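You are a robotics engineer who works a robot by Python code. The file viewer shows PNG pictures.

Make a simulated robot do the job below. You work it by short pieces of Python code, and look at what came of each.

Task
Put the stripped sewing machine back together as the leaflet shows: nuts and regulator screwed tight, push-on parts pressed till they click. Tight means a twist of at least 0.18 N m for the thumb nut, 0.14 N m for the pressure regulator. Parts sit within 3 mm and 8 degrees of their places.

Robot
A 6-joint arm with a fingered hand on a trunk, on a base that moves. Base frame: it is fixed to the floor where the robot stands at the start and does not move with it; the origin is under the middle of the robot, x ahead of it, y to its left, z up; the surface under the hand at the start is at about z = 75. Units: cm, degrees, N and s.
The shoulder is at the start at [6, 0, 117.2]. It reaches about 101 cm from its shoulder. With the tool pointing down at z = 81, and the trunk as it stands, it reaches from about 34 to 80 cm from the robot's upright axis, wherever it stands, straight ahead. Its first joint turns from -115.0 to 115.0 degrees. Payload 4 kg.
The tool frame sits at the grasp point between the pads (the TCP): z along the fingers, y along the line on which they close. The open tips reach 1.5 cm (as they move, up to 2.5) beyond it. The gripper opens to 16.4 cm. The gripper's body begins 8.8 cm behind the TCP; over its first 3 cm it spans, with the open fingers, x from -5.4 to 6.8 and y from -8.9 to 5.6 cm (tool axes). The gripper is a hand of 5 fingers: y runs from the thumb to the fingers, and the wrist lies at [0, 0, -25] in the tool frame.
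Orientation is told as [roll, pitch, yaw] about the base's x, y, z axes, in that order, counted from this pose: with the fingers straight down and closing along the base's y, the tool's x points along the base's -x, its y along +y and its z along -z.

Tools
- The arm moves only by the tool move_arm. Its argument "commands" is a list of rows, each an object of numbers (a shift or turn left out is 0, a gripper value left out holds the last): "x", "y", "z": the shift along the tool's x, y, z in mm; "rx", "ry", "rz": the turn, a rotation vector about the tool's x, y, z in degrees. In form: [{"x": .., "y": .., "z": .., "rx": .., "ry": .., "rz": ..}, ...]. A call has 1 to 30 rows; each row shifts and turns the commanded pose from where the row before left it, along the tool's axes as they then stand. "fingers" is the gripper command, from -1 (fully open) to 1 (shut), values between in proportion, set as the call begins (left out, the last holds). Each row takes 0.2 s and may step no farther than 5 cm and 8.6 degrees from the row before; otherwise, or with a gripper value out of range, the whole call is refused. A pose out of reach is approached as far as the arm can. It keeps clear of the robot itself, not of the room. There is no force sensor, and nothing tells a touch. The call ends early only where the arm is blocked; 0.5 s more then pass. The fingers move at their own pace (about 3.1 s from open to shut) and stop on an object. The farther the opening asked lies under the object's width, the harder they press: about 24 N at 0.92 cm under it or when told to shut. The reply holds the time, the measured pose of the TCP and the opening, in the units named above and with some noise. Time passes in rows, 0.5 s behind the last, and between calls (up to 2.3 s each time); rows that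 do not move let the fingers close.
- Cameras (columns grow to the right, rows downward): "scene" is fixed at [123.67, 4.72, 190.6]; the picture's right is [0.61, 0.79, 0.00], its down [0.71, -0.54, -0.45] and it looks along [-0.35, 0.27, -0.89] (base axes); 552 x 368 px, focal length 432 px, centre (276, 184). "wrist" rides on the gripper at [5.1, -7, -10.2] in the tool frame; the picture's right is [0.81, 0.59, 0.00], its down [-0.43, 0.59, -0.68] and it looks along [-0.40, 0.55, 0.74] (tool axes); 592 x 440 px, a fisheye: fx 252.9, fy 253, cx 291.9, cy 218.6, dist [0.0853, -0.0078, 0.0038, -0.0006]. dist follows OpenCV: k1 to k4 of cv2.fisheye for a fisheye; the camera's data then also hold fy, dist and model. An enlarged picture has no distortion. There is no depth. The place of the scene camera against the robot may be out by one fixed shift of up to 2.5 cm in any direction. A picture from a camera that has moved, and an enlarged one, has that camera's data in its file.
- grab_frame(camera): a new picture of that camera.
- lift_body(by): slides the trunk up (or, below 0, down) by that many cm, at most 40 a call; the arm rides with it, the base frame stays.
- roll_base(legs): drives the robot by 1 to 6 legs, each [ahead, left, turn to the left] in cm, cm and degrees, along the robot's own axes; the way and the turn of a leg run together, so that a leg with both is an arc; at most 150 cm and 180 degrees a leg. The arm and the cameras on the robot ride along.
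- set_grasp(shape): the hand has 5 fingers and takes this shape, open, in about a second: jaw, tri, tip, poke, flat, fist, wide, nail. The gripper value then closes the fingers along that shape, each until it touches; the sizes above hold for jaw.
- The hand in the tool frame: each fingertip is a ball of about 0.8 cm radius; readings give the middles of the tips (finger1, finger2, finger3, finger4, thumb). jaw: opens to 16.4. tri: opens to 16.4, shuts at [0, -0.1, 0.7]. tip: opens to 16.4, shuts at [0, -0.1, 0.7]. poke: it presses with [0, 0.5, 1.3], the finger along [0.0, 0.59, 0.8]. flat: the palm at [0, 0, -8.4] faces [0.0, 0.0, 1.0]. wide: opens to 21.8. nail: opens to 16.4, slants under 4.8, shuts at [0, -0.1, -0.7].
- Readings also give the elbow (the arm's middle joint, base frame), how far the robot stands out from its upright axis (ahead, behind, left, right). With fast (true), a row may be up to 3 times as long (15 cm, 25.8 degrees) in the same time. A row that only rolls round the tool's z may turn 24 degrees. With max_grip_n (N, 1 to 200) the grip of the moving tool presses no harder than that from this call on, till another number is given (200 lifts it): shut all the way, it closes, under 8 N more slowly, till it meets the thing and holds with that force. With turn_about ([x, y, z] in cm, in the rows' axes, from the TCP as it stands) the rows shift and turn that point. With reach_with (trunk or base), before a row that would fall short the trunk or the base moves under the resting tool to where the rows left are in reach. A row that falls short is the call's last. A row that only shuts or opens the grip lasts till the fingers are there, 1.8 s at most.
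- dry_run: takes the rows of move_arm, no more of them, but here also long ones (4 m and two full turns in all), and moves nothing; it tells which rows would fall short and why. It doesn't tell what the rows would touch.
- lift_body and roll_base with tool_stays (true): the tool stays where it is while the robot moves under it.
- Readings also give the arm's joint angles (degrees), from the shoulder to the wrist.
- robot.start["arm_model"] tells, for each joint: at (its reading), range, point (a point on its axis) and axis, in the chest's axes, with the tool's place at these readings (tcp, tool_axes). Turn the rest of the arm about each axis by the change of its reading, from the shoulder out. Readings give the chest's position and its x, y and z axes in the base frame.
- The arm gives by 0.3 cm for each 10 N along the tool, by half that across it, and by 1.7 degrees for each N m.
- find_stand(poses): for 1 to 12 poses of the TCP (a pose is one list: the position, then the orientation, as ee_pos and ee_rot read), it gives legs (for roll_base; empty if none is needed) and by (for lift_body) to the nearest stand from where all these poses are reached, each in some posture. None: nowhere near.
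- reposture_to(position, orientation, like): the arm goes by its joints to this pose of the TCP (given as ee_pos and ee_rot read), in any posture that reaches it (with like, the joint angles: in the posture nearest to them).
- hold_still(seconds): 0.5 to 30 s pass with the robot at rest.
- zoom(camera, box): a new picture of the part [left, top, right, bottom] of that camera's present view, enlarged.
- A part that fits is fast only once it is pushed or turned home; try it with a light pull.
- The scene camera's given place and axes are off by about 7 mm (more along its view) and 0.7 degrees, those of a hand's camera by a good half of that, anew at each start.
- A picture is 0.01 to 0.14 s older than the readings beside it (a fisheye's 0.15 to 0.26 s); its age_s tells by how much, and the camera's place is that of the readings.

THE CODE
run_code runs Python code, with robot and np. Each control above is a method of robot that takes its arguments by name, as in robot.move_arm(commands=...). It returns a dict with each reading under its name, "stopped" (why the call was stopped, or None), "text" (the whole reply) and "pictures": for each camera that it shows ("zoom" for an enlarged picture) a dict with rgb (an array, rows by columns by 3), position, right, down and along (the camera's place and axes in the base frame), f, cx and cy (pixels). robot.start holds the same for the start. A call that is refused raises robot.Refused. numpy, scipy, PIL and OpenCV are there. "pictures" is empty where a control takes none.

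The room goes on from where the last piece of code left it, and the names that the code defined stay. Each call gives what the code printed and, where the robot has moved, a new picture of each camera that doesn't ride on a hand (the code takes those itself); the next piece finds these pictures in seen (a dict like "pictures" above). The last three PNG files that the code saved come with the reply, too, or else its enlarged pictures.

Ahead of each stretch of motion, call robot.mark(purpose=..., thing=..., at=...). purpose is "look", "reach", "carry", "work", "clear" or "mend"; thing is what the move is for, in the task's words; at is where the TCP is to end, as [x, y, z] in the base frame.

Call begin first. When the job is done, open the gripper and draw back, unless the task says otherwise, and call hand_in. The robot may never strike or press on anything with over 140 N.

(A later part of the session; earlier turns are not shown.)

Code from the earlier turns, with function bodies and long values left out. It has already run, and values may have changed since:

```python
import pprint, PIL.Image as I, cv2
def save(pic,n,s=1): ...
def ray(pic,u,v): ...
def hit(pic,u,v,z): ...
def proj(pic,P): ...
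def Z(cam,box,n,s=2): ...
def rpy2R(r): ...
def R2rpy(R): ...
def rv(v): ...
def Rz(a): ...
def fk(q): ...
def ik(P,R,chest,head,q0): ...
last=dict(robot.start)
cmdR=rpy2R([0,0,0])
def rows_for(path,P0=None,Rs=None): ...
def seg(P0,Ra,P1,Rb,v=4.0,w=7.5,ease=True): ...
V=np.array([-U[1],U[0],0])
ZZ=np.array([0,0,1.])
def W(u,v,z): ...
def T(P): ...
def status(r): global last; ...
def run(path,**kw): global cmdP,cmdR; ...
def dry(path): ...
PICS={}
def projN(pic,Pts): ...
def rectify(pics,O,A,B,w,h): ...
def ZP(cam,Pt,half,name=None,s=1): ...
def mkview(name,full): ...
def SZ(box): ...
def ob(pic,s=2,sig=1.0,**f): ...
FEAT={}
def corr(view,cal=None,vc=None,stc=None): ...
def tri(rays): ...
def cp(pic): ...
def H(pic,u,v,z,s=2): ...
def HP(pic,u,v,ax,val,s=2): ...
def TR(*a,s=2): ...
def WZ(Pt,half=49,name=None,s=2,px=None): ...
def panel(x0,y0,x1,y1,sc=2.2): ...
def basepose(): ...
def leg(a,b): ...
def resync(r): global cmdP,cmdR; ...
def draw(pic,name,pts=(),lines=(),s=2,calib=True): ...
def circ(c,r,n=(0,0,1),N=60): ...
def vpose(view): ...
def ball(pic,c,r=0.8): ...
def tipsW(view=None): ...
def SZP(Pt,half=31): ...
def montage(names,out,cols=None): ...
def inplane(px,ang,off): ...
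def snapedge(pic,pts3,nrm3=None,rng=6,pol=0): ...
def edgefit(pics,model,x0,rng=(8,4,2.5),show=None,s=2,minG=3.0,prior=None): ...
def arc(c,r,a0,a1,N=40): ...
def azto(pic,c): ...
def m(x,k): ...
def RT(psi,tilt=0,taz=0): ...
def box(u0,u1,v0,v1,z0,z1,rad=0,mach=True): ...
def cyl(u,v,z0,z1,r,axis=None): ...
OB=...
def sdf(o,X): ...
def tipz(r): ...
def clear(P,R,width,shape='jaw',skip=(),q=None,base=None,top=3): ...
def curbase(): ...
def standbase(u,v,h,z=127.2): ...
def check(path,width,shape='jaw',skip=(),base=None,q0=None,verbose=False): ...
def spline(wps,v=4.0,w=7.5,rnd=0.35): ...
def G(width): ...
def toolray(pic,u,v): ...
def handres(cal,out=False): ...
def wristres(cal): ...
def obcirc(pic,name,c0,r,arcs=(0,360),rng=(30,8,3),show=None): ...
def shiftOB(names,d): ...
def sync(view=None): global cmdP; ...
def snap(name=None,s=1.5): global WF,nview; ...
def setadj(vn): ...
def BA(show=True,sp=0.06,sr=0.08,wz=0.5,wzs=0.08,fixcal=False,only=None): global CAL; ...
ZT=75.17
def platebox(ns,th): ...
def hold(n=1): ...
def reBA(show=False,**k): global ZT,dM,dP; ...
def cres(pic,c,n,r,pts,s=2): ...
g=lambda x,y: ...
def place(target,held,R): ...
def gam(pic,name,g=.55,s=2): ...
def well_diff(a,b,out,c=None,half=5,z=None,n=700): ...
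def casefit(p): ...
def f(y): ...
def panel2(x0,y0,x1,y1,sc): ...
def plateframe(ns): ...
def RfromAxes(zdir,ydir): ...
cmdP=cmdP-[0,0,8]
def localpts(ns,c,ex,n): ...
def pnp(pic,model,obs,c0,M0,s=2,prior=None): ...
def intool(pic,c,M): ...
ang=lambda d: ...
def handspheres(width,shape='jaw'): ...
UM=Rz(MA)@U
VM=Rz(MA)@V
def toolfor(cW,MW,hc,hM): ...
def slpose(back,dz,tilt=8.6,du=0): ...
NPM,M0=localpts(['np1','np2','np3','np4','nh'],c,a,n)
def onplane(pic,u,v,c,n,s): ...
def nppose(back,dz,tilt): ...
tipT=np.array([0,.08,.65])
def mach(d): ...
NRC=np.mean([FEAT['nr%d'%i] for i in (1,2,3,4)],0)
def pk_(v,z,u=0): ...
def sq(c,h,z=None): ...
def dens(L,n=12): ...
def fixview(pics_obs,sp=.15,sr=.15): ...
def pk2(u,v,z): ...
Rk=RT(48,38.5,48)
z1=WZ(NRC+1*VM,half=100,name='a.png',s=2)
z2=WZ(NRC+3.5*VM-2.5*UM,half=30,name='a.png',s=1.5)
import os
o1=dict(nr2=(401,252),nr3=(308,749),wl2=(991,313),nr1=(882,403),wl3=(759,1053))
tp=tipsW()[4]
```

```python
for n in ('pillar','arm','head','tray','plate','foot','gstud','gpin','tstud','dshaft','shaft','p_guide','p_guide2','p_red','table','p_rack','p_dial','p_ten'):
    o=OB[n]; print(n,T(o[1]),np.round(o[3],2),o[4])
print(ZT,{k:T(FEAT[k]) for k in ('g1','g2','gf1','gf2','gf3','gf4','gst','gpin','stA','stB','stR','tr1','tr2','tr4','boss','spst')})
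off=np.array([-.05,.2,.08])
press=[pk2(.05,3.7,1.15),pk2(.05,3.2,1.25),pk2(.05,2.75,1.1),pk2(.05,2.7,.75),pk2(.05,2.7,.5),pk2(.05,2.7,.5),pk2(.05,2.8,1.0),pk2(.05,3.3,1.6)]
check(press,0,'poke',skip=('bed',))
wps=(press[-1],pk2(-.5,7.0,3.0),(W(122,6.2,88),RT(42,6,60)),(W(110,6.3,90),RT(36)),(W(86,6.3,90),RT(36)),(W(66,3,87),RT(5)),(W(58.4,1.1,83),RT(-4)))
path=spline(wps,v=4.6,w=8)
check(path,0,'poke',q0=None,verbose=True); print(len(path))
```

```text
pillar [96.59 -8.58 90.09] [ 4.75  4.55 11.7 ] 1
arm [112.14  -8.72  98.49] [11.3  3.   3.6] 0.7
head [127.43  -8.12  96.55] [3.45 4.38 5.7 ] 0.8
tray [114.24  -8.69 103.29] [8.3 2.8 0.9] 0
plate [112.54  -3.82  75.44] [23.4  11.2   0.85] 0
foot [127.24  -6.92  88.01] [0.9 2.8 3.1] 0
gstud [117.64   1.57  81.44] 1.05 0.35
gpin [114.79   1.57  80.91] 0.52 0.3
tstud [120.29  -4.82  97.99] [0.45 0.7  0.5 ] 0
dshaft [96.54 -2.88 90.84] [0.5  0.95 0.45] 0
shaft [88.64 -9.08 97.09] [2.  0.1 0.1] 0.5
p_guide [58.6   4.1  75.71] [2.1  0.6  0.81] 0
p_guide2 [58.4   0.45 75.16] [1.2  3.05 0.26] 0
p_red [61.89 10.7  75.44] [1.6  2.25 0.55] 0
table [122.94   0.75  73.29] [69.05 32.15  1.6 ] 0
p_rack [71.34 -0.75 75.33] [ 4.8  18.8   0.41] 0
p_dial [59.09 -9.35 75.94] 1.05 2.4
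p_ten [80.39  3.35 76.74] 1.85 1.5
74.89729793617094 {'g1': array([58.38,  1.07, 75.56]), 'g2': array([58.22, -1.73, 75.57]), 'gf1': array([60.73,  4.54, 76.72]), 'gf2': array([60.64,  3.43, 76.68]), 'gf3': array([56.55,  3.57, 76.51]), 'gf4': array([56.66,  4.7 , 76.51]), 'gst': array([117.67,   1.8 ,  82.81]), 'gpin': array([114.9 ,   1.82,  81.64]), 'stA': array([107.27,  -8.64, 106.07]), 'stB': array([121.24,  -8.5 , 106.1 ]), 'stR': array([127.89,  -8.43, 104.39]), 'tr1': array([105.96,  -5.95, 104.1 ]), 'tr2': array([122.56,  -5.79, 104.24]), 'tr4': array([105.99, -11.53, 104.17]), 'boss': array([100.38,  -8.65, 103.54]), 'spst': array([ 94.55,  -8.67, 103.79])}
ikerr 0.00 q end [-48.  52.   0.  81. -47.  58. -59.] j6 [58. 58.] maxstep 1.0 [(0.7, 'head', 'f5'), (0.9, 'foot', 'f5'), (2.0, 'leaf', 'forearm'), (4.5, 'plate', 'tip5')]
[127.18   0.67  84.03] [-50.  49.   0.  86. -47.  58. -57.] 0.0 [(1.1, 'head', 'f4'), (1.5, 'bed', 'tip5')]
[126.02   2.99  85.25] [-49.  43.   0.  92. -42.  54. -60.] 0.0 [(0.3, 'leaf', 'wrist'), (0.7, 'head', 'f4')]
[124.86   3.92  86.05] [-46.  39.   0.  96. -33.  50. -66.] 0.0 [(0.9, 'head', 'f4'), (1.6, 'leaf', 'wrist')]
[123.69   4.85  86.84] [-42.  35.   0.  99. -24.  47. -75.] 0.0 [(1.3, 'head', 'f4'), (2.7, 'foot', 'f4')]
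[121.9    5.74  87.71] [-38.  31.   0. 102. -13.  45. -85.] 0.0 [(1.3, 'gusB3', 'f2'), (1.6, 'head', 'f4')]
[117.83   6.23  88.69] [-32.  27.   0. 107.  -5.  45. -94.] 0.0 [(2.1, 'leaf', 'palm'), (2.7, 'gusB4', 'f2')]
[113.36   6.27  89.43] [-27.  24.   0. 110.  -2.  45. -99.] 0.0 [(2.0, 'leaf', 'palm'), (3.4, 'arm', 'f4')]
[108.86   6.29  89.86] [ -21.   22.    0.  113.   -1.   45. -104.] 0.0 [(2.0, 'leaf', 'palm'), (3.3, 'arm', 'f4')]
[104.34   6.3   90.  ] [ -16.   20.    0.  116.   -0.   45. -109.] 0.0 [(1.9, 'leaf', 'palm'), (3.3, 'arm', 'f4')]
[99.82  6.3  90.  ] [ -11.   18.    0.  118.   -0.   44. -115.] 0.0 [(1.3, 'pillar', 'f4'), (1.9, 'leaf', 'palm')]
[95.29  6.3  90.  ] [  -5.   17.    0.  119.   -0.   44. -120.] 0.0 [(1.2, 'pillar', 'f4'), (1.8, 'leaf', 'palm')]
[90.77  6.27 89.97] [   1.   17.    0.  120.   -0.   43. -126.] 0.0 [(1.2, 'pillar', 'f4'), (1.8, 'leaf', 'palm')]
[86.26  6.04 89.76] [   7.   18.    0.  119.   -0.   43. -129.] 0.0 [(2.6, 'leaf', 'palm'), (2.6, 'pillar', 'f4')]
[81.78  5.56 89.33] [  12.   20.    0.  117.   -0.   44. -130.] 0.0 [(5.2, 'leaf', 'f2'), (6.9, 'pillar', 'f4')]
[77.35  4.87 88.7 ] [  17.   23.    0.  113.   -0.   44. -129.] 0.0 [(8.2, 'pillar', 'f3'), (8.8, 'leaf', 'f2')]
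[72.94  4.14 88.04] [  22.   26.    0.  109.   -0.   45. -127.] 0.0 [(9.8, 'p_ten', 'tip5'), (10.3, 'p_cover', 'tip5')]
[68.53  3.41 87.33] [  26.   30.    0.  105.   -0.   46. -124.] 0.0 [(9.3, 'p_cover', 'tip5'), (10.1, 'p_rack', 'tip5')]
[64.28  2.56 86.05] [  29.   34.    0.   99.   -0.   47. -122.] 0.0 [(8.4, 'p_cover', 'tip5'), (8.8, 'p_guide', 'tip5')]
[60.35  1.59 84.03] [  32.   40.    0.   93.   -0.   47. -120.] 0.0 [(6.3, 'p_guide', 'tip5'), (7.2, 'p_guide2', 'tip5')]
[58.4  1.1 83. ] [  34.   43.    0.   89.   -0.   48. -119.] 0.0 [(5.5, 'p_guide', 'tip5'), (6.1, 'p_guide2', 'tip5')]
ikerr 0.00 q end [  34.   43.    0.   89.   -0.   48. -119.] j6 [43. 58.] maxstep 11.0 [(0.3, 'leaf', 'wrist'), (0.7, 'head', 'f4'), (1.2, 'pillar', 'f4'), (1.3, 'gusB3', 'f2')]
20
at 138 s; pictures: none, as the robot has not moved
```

```python
OB['gstud']=cyl(117.67,1.8,81.14,82.85,.35); OB['gpin']=cyl(114.9,1.8,81.14,81.8,.3)
def minclear(path,width,shape,skip=(),ignore=lambda n,l:False):
    m_=(9,None,None)
    ws=np.broadcast_to(width,(len(path),))
    for (P,R),wd in zip(path,ws):
        for c in clear(P,R,wd,shape,skip,top=4):
            if not ignore(c[1],c[2]) and c[0]<m_[0]: m_=c
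    return m_
rng=np.random.default_rng(0); best=[]
for i in range(150):
    x=np.array([127.5,2,84,48,28,40, 123,5.6,86.5,40,8,40])+rng.normal(size=12)*[1,1,.5,5,4,8,1.5,.5,.8,5,4,20]
    wps=((press[-1][0]+[0,0,.3],Rk),(W(*x[:3]),RT(*x[3:6])),(W(*x[6:9]),RT(*x[9:12])),(W(112,6.4,89.5),RT(36)))
    p=spline(wps,v=2.2,w=4); m_=minclear(p[1:],0,'poke',ignore=lambda n,l:l=='tip5'); best.append((m_,np.round(x,1)))
best.sort(key=lambda b:-b[0][0])
for b in best[:5]: print(b)
```

```text
((1.1, 'head', 'f4'), array([129.4,   3.9,  83.1,  47.3,  29.4,  33.9, 121.9,   5.5,  87.1,  37.4,  15.3,  45.8]))
((1.0, 'head', 'f4'), array([129.2,   2.6,  83.2,  58.1,  26.4,  33. , 125.2,   5.6,  86.2,  41.1,  11.4,  59.9]))
((1.0, 'leaf', 'wrist'), array([128.2,   3.4,  83.5,  45. ,  31.8,  45.8, 123.3,   6.2,  85.6,  32.6,   4.5,  42.5]))
((0.9, 'head', 'f4'), array([128.1,   4.4,  84.1,  52.1,  25. ,  49.1, 123.3,   5.4,  88.2,  38.5,   8. ,  36.1]))
((0.9, 'leaf', 'wrist'), array([127. ,   3.4,  83.7,  46.9,  32.7,  42.4, 123.3,   5.7,  85.4,  38.1,   4.2,  43.9]))
at 138 s; pictures: none, as the robot has not moved
```

```python
robot.mark(purpose='work',thing='needle plate',at=[float(x) for x in press[4][0]])
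r=run(press[:6]); print(last['fingertips'][4])
robot.mark(purpose='clear',thing='needle plate',at=[float(x) for x in W(129.2,3.6,83.4)])
path=[press[6]]+spline((press[6],press[7],(W(129.2,3.6,83.4),RT(48,27,36))),v=3,w=6)
print(minclear(path[1:],0,'poke',ignore=lambda n,l:l=='tip5'))
r=run(path)
snap()
z1=WZ(NRC+3*VM,half=100,name='a.png',s=2)
z2=WZ(NRC+3.5*VM-2.5*UM,half=30,name='b.png',s=1.2)
```

```text
t 139.0 stop None T [127.49  -1.67  82.39] err(uvz) [-0.03  0.35  0.26] rot [-38.1, 0.0, -20.3] rerr [ 0.38 -0.14  0.1 ] w 0.02 q [-47.8, 53.0, 0.0, 80.8, -47.2, 57.2, -58.9]
[0.02, 0.0, 0.66]
(1.4, 'head', 'f5')
t 140.4 stop None T [129.05   3.85  83.39] err(uvz) [-0.15  0.25 -0.01] rot [-26.7, 5.2, -21.5] rerr [-0.27 -0.12  0.2 ] w 0.02 q [-48.7, 48.8, 0.0, 82.5, -31.0, 59.1, -69.9]
at 140 s; pictures: scene, a.png, b.png
```

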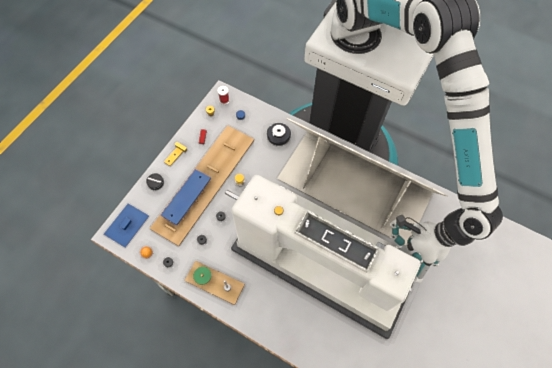

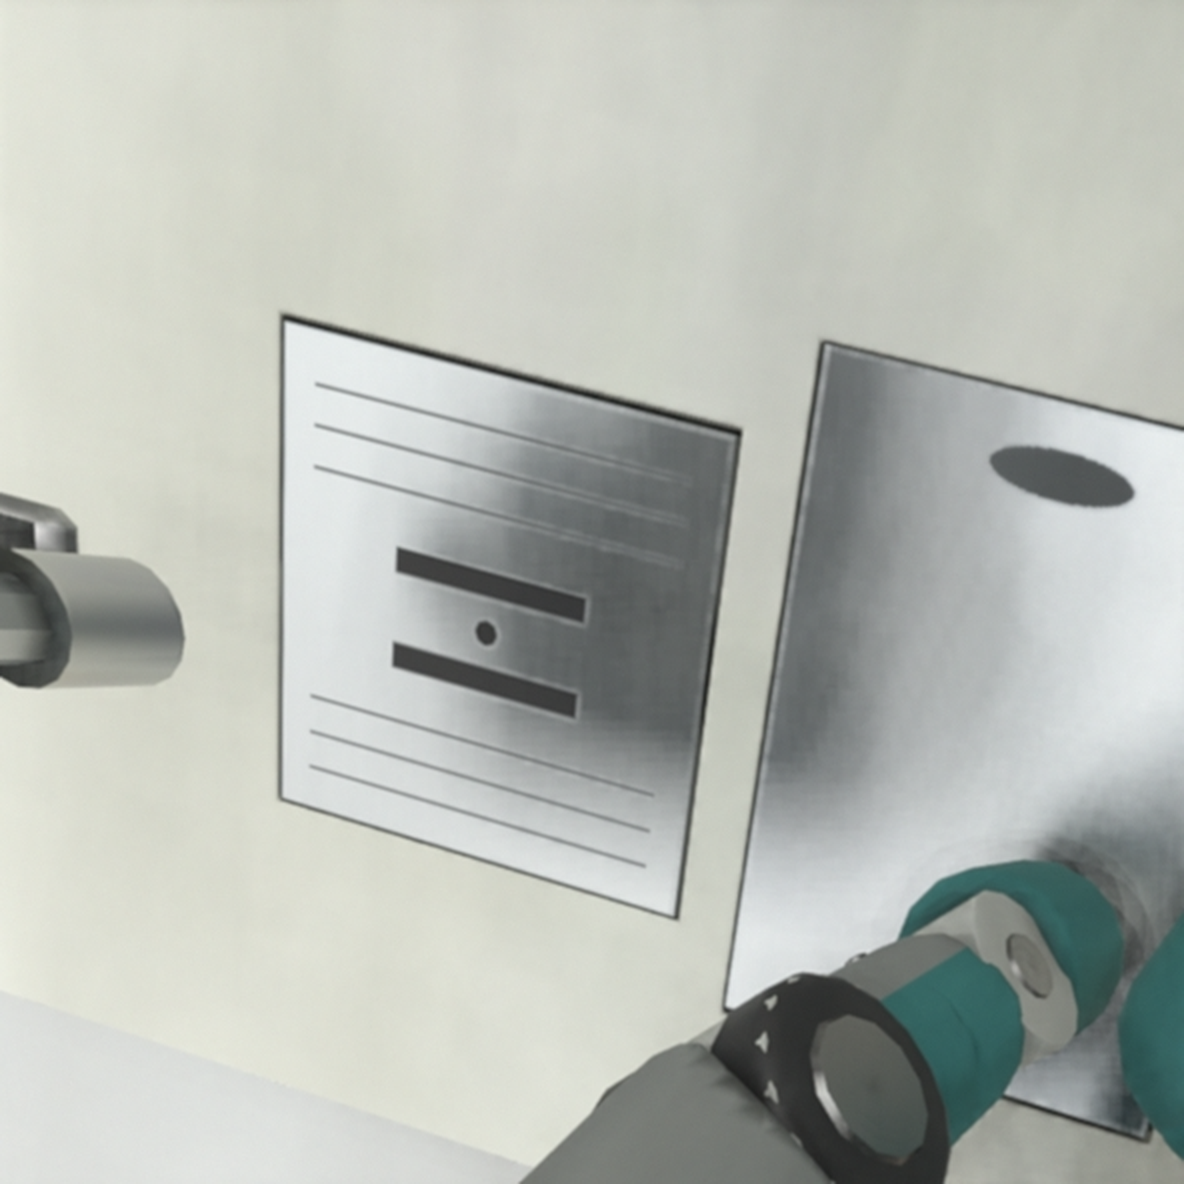

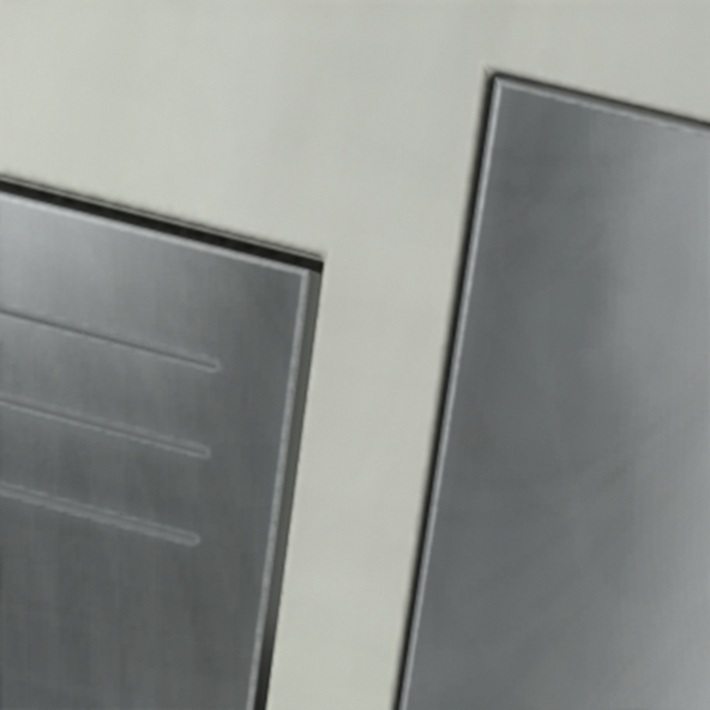

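```python
o1=dict(nr2=(281,311),nr1=(742,429),nr4=(679,919),nr3=(278,800),wl2=(821,339),wl3=(722,1011),wl4=(1150,1142))
fixview([(z1,o1)])
for z in (-.05,.15):
    c_=[mach(onplane(z1,*uv,NRC+[0,0,z],ZZ,2)-NRC) for uv in ((285,320),(734,436),(675,914),(282,797))]
    print(z,np.round(c_,2).tolist(),[round(np.linalg.norm(c_[i]-c_[i-1]),2) for i in range(4)])
z3=WZ(NRC+3.5*VM+2.8*UM,half=30,name='a.png',s=1.2)
print(NPM)
```

```text
fix [ 0.01 -0.06  0.01] [ 0.01 -0.01 -0.01] res mm [0.22 0.09 0.07 0.18 0.11 0.09 0.08]
-0.05 [[-2.97, -3.03, -0.05], [-2.95, 2.92, -0.05], [3.0, 2.96, -0.05], [3.02, -3.03, -0.05]] [np.float64(5.99), np.float64(5.96), np.float64(5.95), np.float64(5.99)]
0.15 [[-2.96, -2.85, 0.15], [-2.94, 3.03, 0.15], [2.92, 3.06, 0.15], [2.94, -2.84, 0.15]] [np.float64(5.9), np.float64(5.87), np.float64(5.86), np.float64(5.9)]
{'np1': array([-3.01,  3.  , -0.02]), 'np2': array([3.  , 2.99, 0.02]), 'np3': array([ 3.  , -2.99, -0.02]), 'np4': array([-2.99, -3.  ,  0.02]), 'nh': array([ 0.01, -0.01,  0.04]), 'Ao3': array([ 0.74, -1.33,  0.  ]), 'Ao2': array([ 0.75,  1.32, -0.  ]), 'Ai3': array([ 0.42, -1.33, -0.  ]), 'Ai2': array([0.44, 1.34, 0.  ]), 'Bi3': array([-0.47, -1.34,  0.  ]), 'Bi2': array([-0.46,  1.32,  0.  ]), 'Bo3': array([-0.76, -1.35, -0.  ]), 'Bo2': array([-0.76,  1.33,  0.  ])}
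at 140 s; pictures: a.png
```

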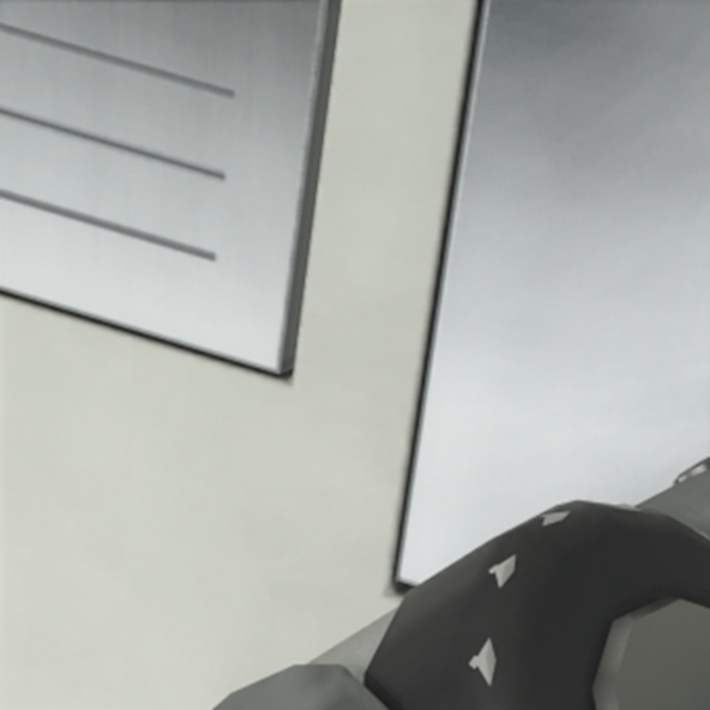

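```python
wps=[(W(123.5,5.8,86),RT(38,8,42)),(W(112,6.5,89.5),RT(34)),(W(86,6.5,90),RT(34)),(W(66,3,87),RT(5)),(W(58.4,.6,83),RT(-3.3))]
path=spline(wps,v=4.6,w=8)
check(path,0,'poke'); print(len(path), minclear(path,0,'poke'))
```

```text
ikerr 0.00 q end [  34.   44.    0.   88.   -0.   48. -119.] j6 [43. 57.] maxstep 7.0 [(0.9, 'head', 'f4'), (1.2, 'gusB3', 'f2'), (1.3, 'bed', 'tip5'), (1.3, 'pillar', 'f4')]
19 (0.9, 'head', 'f4')
at 140 s; pictures: none, as the robot has not moved
```

```python
robot.mark(purpose='reach',thing='seam guide',at=[float(x) for x in W(58.4,.5,76.6)])
r=run(path)
r=robot.set_grasp(shape='tri'); status(r)
snap('a.png',1.5)
z1=WZ(FEAT['g1'],half=50); draw(z1,'b.png',pts=['g1','g2','gf1','gf2','gf3','gf4'])
```

```text
t 145.6 stop None T [58.31  0.86 82.93] err(uvz) [-0.09  0.26 -0.07] rot [0.0, 0.2, -71.6] rerr [0.19 0.06 0.1 ] w 0.02 q [33.7, 43.3, 0.0, 88.8, -0.1, 47.9, -119.6]
t 146.5 stop None T [58.3   0.87 82.92] err(uvz) [-0.1   0.27 -0.08] rot [0.0, 0.2, -71.6] rerr [0.19 0.06 0.1 ] w 15.61 q [33.7, 43.4, 0.0, 88.8, -0.1, 47.9, -119.6]
at 147 s; pictures: scene, a.png, b.png
```

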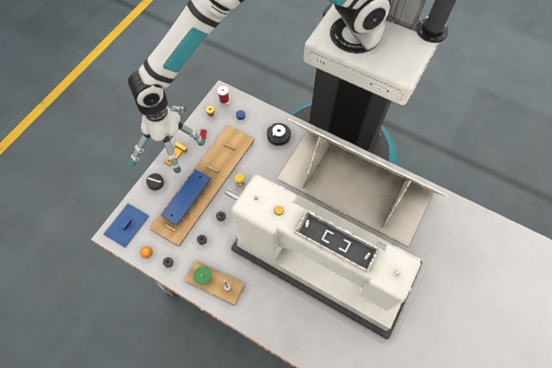

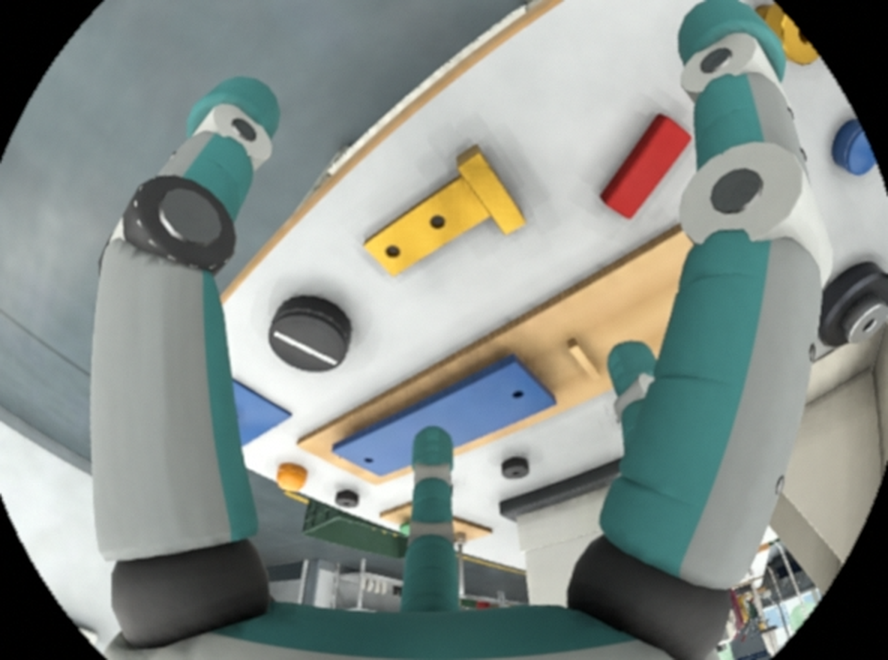

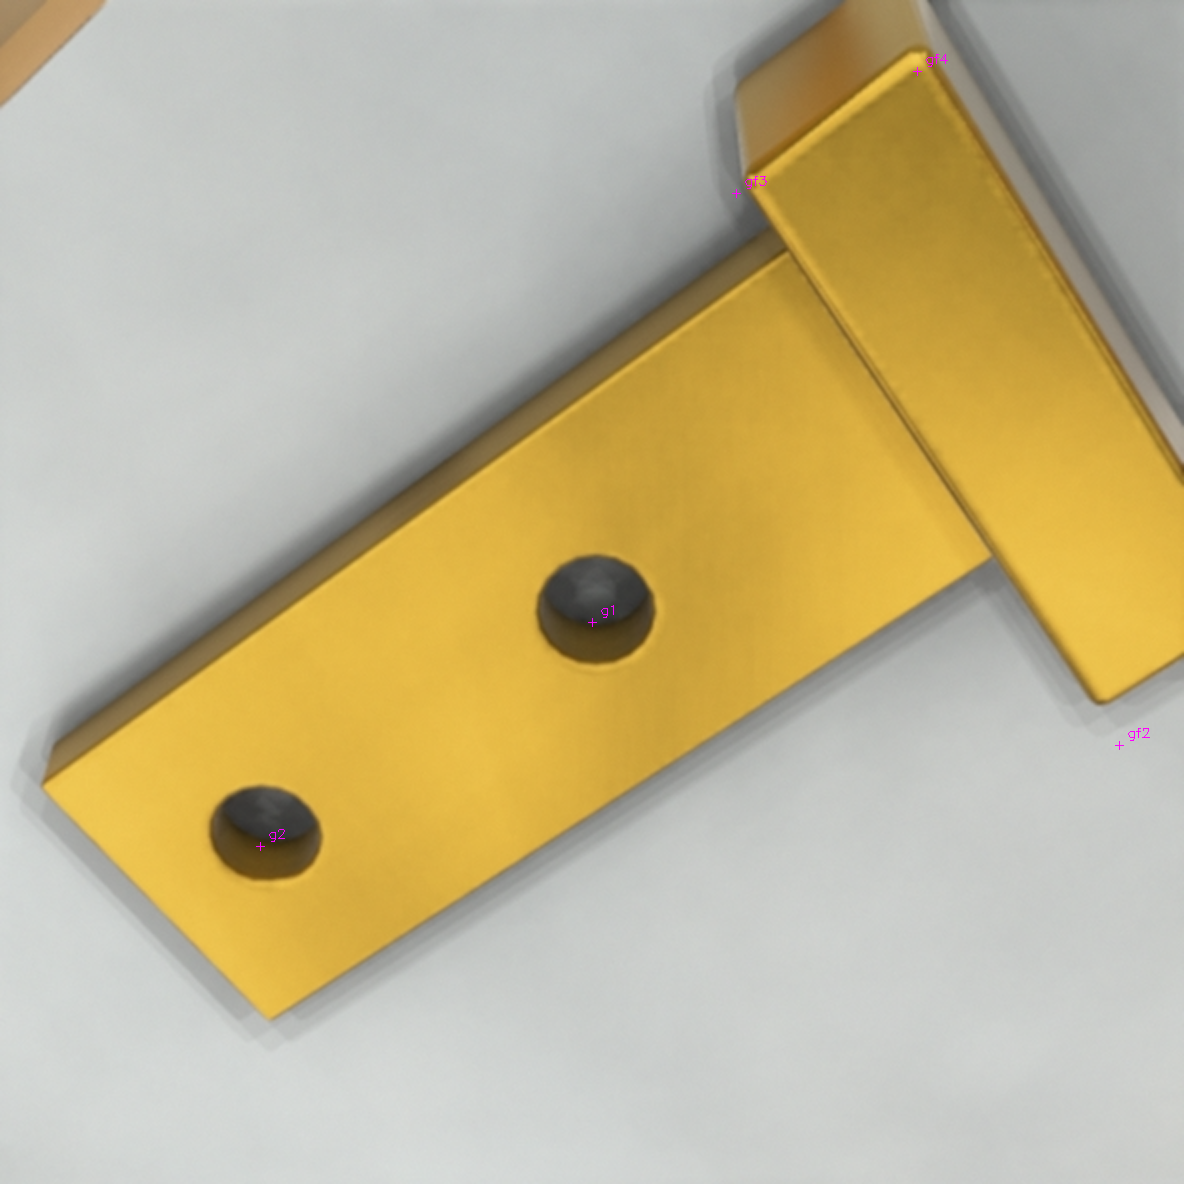

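```python
ob(z1,g1=(596,609),g2=(266,833),gb1=(43,784),gb2=(270,1021),gb3=(790,249),gb4=(993,558))
zg=WZ(FEAT['g1']+2.8*V,half=42,name='a.png')
zp=WZ(W(61.9,10.8,75.6),half=48,name='b.png')
zc=WZ(FEAT['cv1'],half=40); draw(zc,'c.png',pts=['cv1','cvA','cvB'],s=1.5)
```

```text
at 147 s; pictures: a.png, b.png, c.png
```

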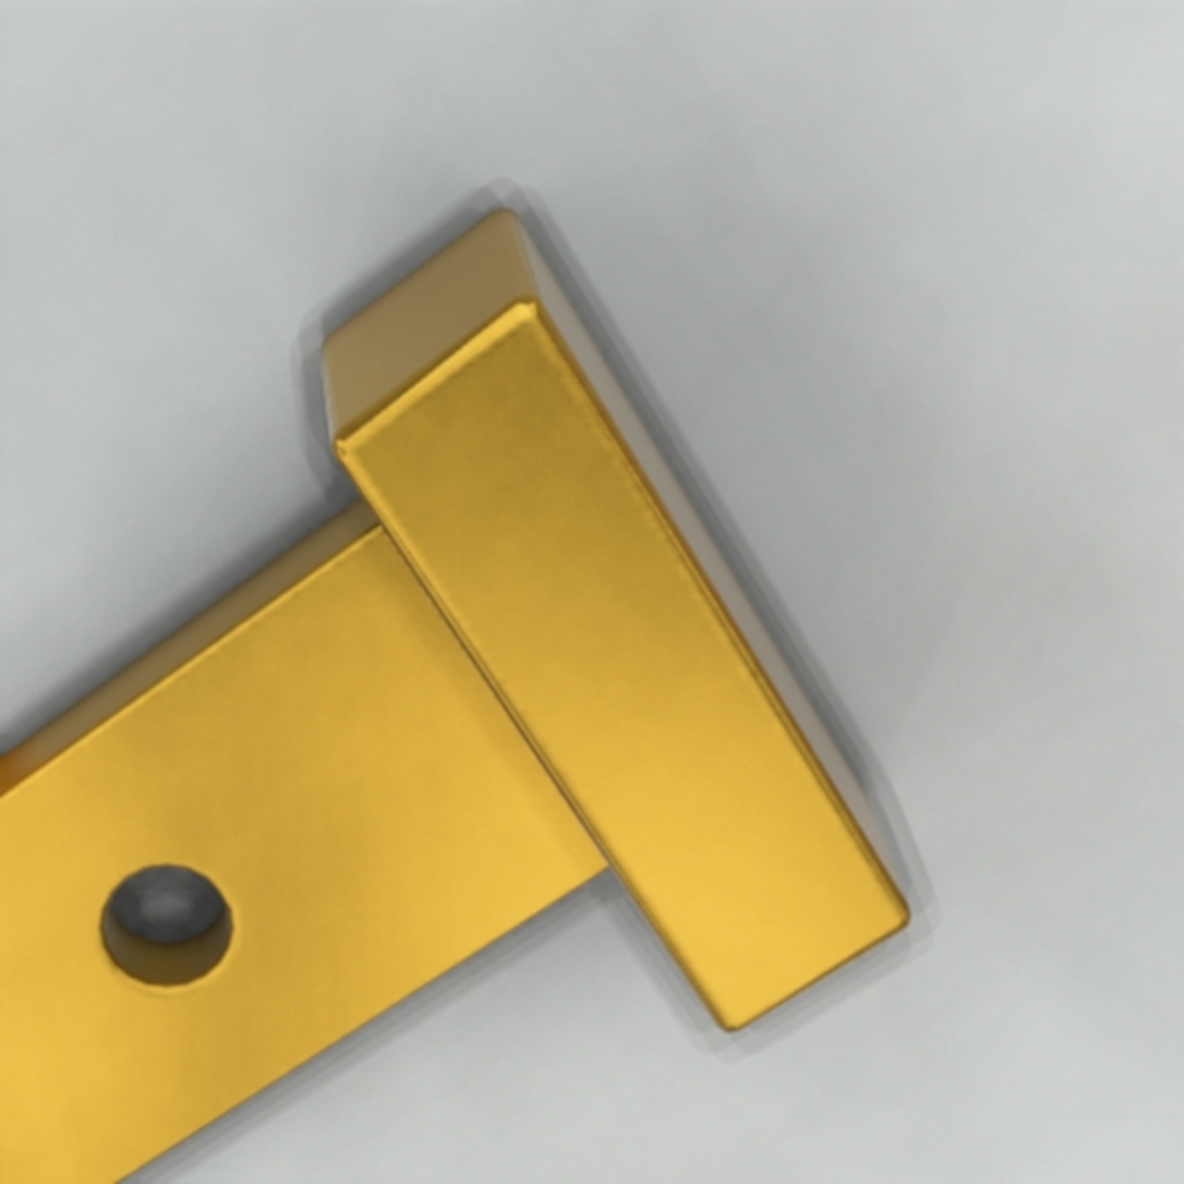

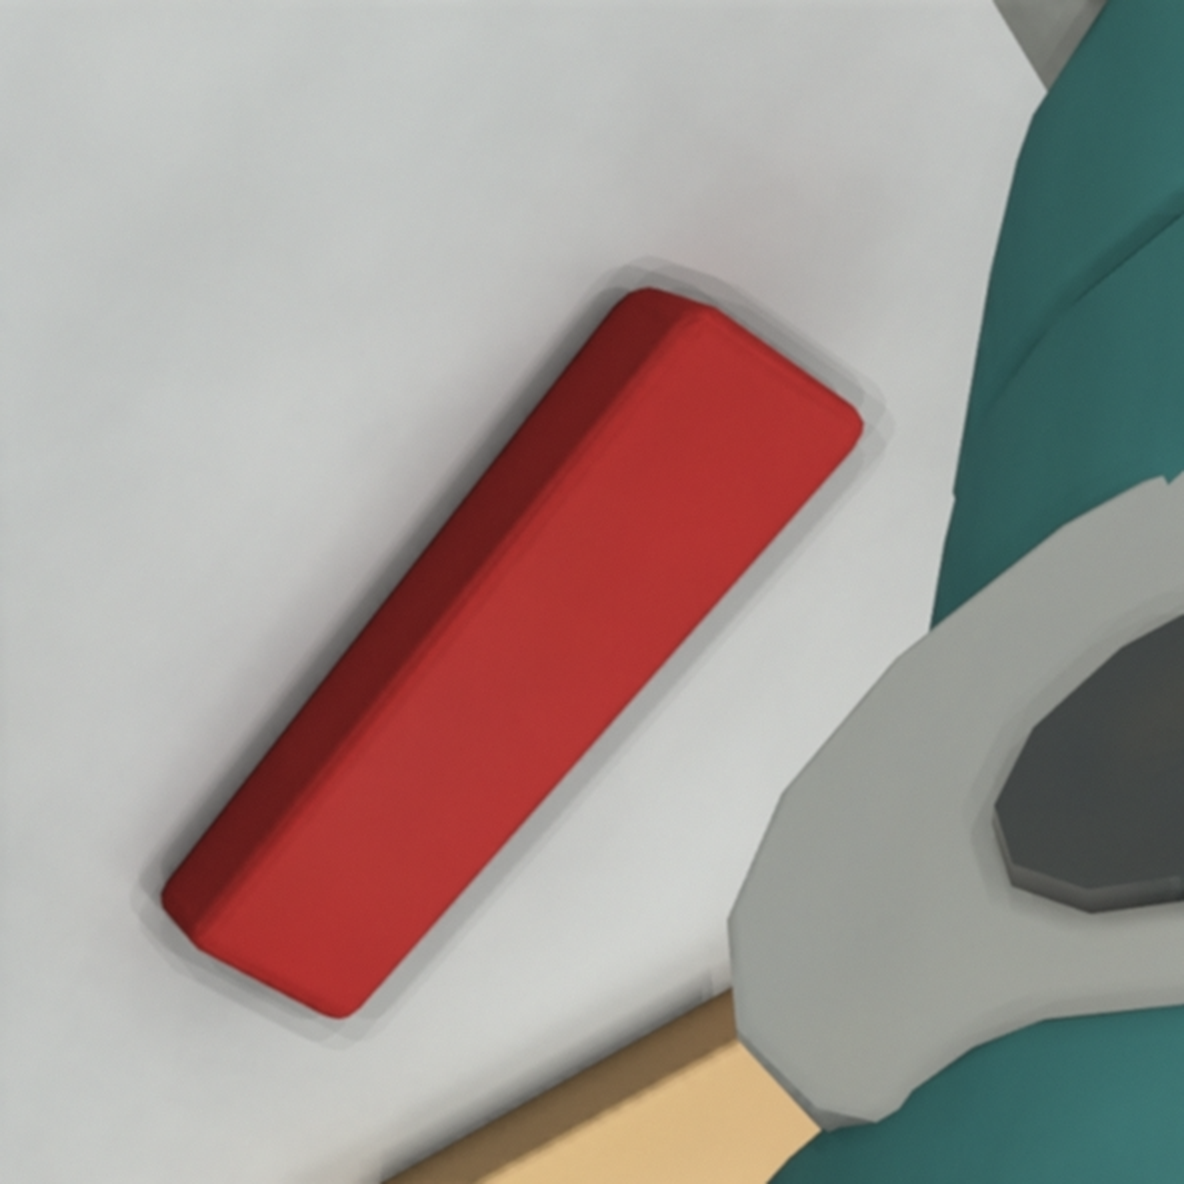

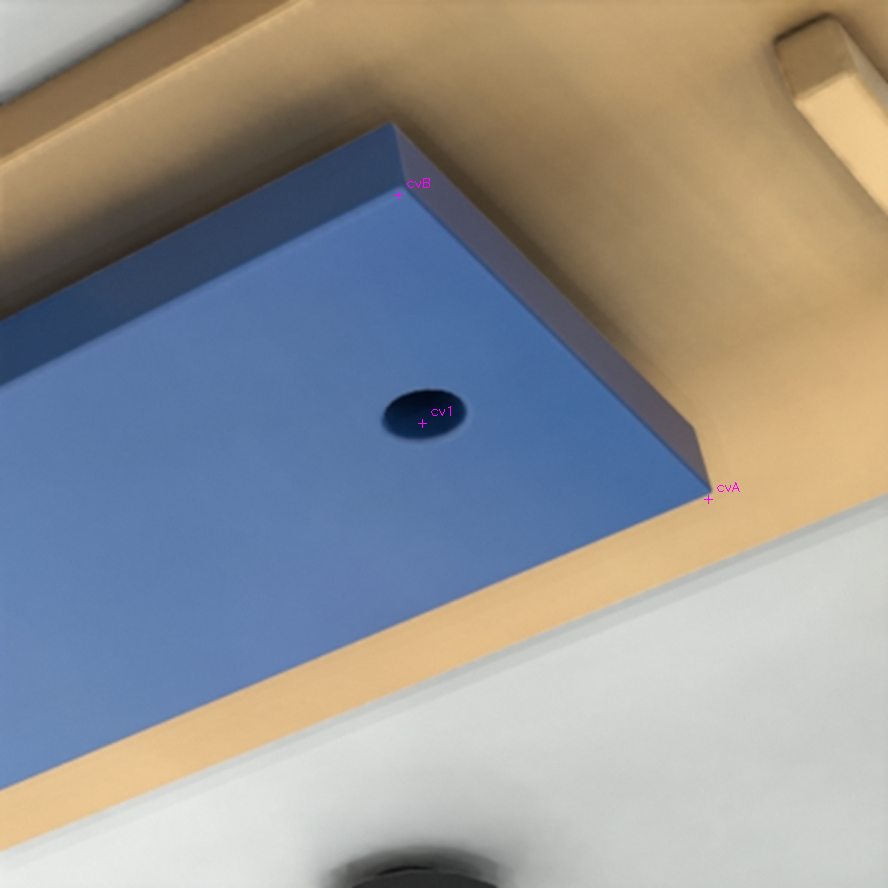

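```python
ob(zg,gf4=(529,296),gf3=(335,446),gf2=(731,1034),gf1=(914,920),gf4b=(508,205))
ob(zp,sig=2,rp1=(703,302),rp2=(870,420),rp3=(345,1027),rp4=(193,947),rp1b=(637,281),rp4b=(157,897))
ob(zc,s=1.5,cv1=(425,414),cvA=(712,491),cvB=(404,188))
for uv in ((596,609),(266,833),(43,784),(270,1021),(790,249),(993,558)): print(H(z1,*uv,75.5))
sync()
Rg=RT(-3.3)
# bar centre line at tool y=-0.2; TCP 0.6 behind hole g1
g1=W(*H(z1,596,609,75.5)); g2=W(*H(z1,266,833,75.5)); gd=(g1-g2)/np.linalg.norm(g1-g2); print(ang(gd))
Rg=RT(ang(gd)-90)
Pg=g1-.6*gd+.2*Rg[:,1]; Pg[2]=78.6
path=spline([(Pg,Rg)],v=.8)
print(len(path)); check(path,4.4,'tri')
r=run(path+hold(3),fingers=G(4.2))
snap('a.png',1.5); print(last['fingertips'])
z1=WZ(FEAT['g1'],half=75); draw(z1,'b.png',pts=['g1','g2'],lines=[ball(z1,t) for t in tipsW()])
```

```text
[58.34  1.13 75.5 ]
[58.19 -1.66 75.5 ]
[56.96 -2.56 75.5 ]
[59.32 -2.71 75.5 ]
[57.3   3.45 75.5 ]
[59.67  3.3  75.5 ]
sync [-0.14  0.24 -0.21]
86.84436089725264
7
ikerr 0.00 q end [  33.   48.    0.   88.   -0.   44. -119.] j6 [44. 47.] maxstep 1.0 [(1.2, 'p_guide', 'tip2'), (1.8, 'p_guide2', 'nail'), (1.9, 'table', 'nail'), (2.8, 'p_dial', 'tip4')]
t 149.2 stop None T [58.37  0.97 83.03] err(uvz) [0.1  0.13 0.24] rot [0.0, 0.1, -71.6] rerr [0.09 0.03 0.1 ] w 4.65 q [33.7, 43.2, 0.0, 88.9, -0.1, 47.9, -119.6]
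[[11.19, -3.57, -0.97], [1.64, 2.1, 0.6], [-1.4, 2.17, 0.59], [-11.18, -3.62, -1.03], [0.05, -3.27, 0.5]]
at 149 s; pictures: scene, a.png, b.png
```

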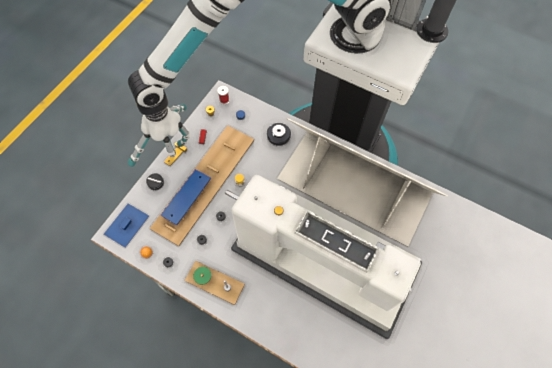

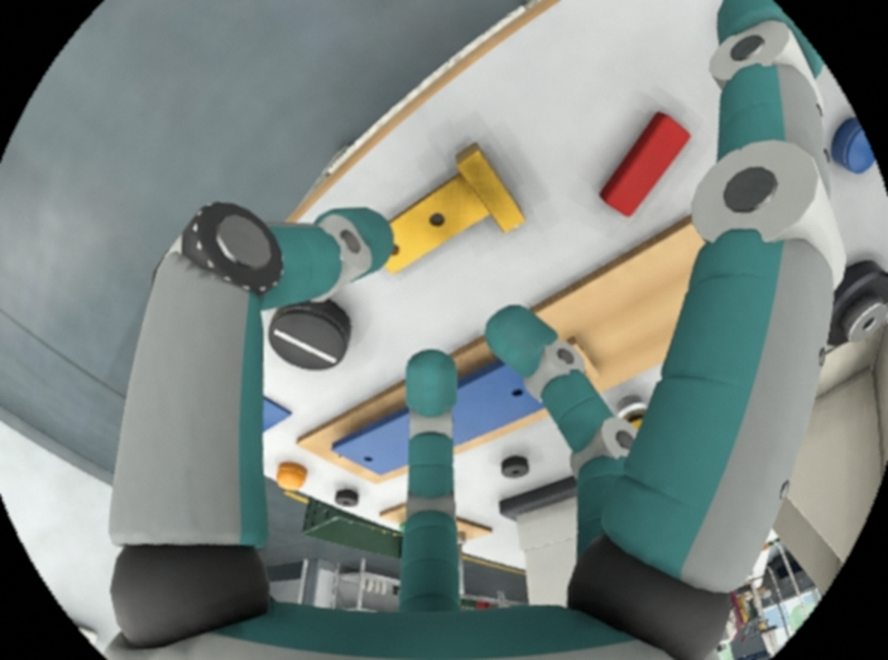

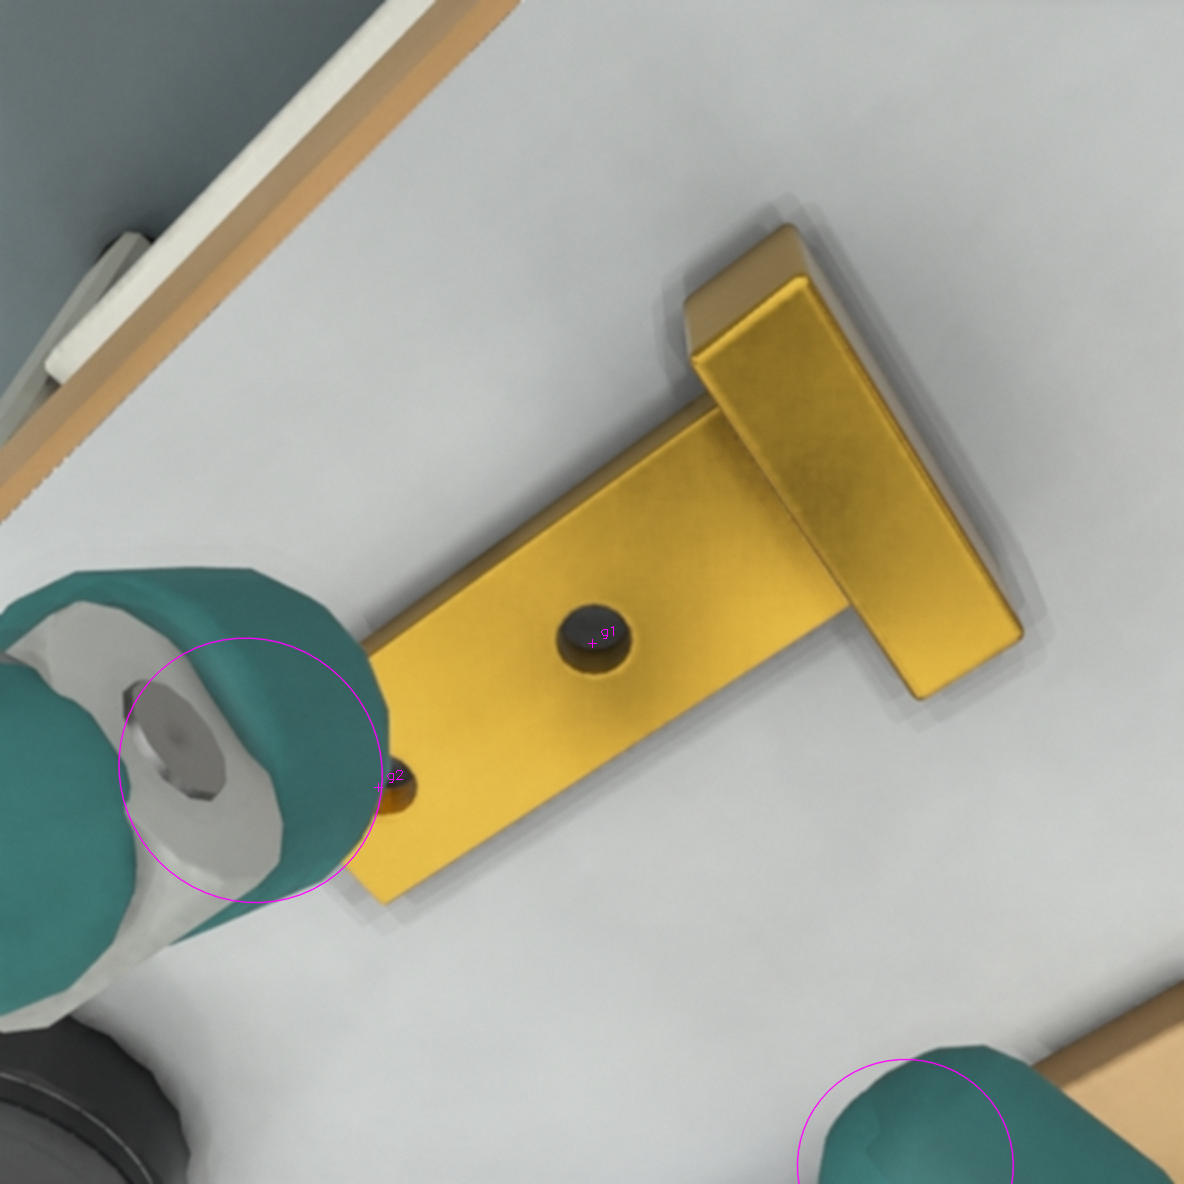

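```python
def pad(path,n): return list(path)+[path[-1]]*n
path=spline([(Pg,Rg)],v=1.2)
r=run(path,fingers=G(4.0))
snap('a.png',1.5); print(last['fingertips'])
z1=WZ(FEAT['g1']+1*V,half=85); draw(z1,'b.png',pts=['g1','g2'],lines=[ball(z1,t) for t in tipsW()])
zp=WZ(W(61.9,10.8,75.6),half=55,name='c.png',s=1.5)
```

```text
t 150.5 stop None T [58.55  0.46 78.82] err(uvz) [ 0.04 -0.06  0.22] rot [0.0, 0.2, -71.6] rerr [ 0.19  0.06 -0.04] w 4.02 q [33.4, 47.6, 0.0, 88.1, -0.1, 44.3, -119.3]
[[11.29, -3.76, -1.13], [1.52, 2.3, 0.67], [-1.54, 2.27, 0.55], [-11.27, -3.66, -0.95], [0.08, -2.83, 0.75]]
at 151 s; pictures: scene, a.png, b.png, c.png
```

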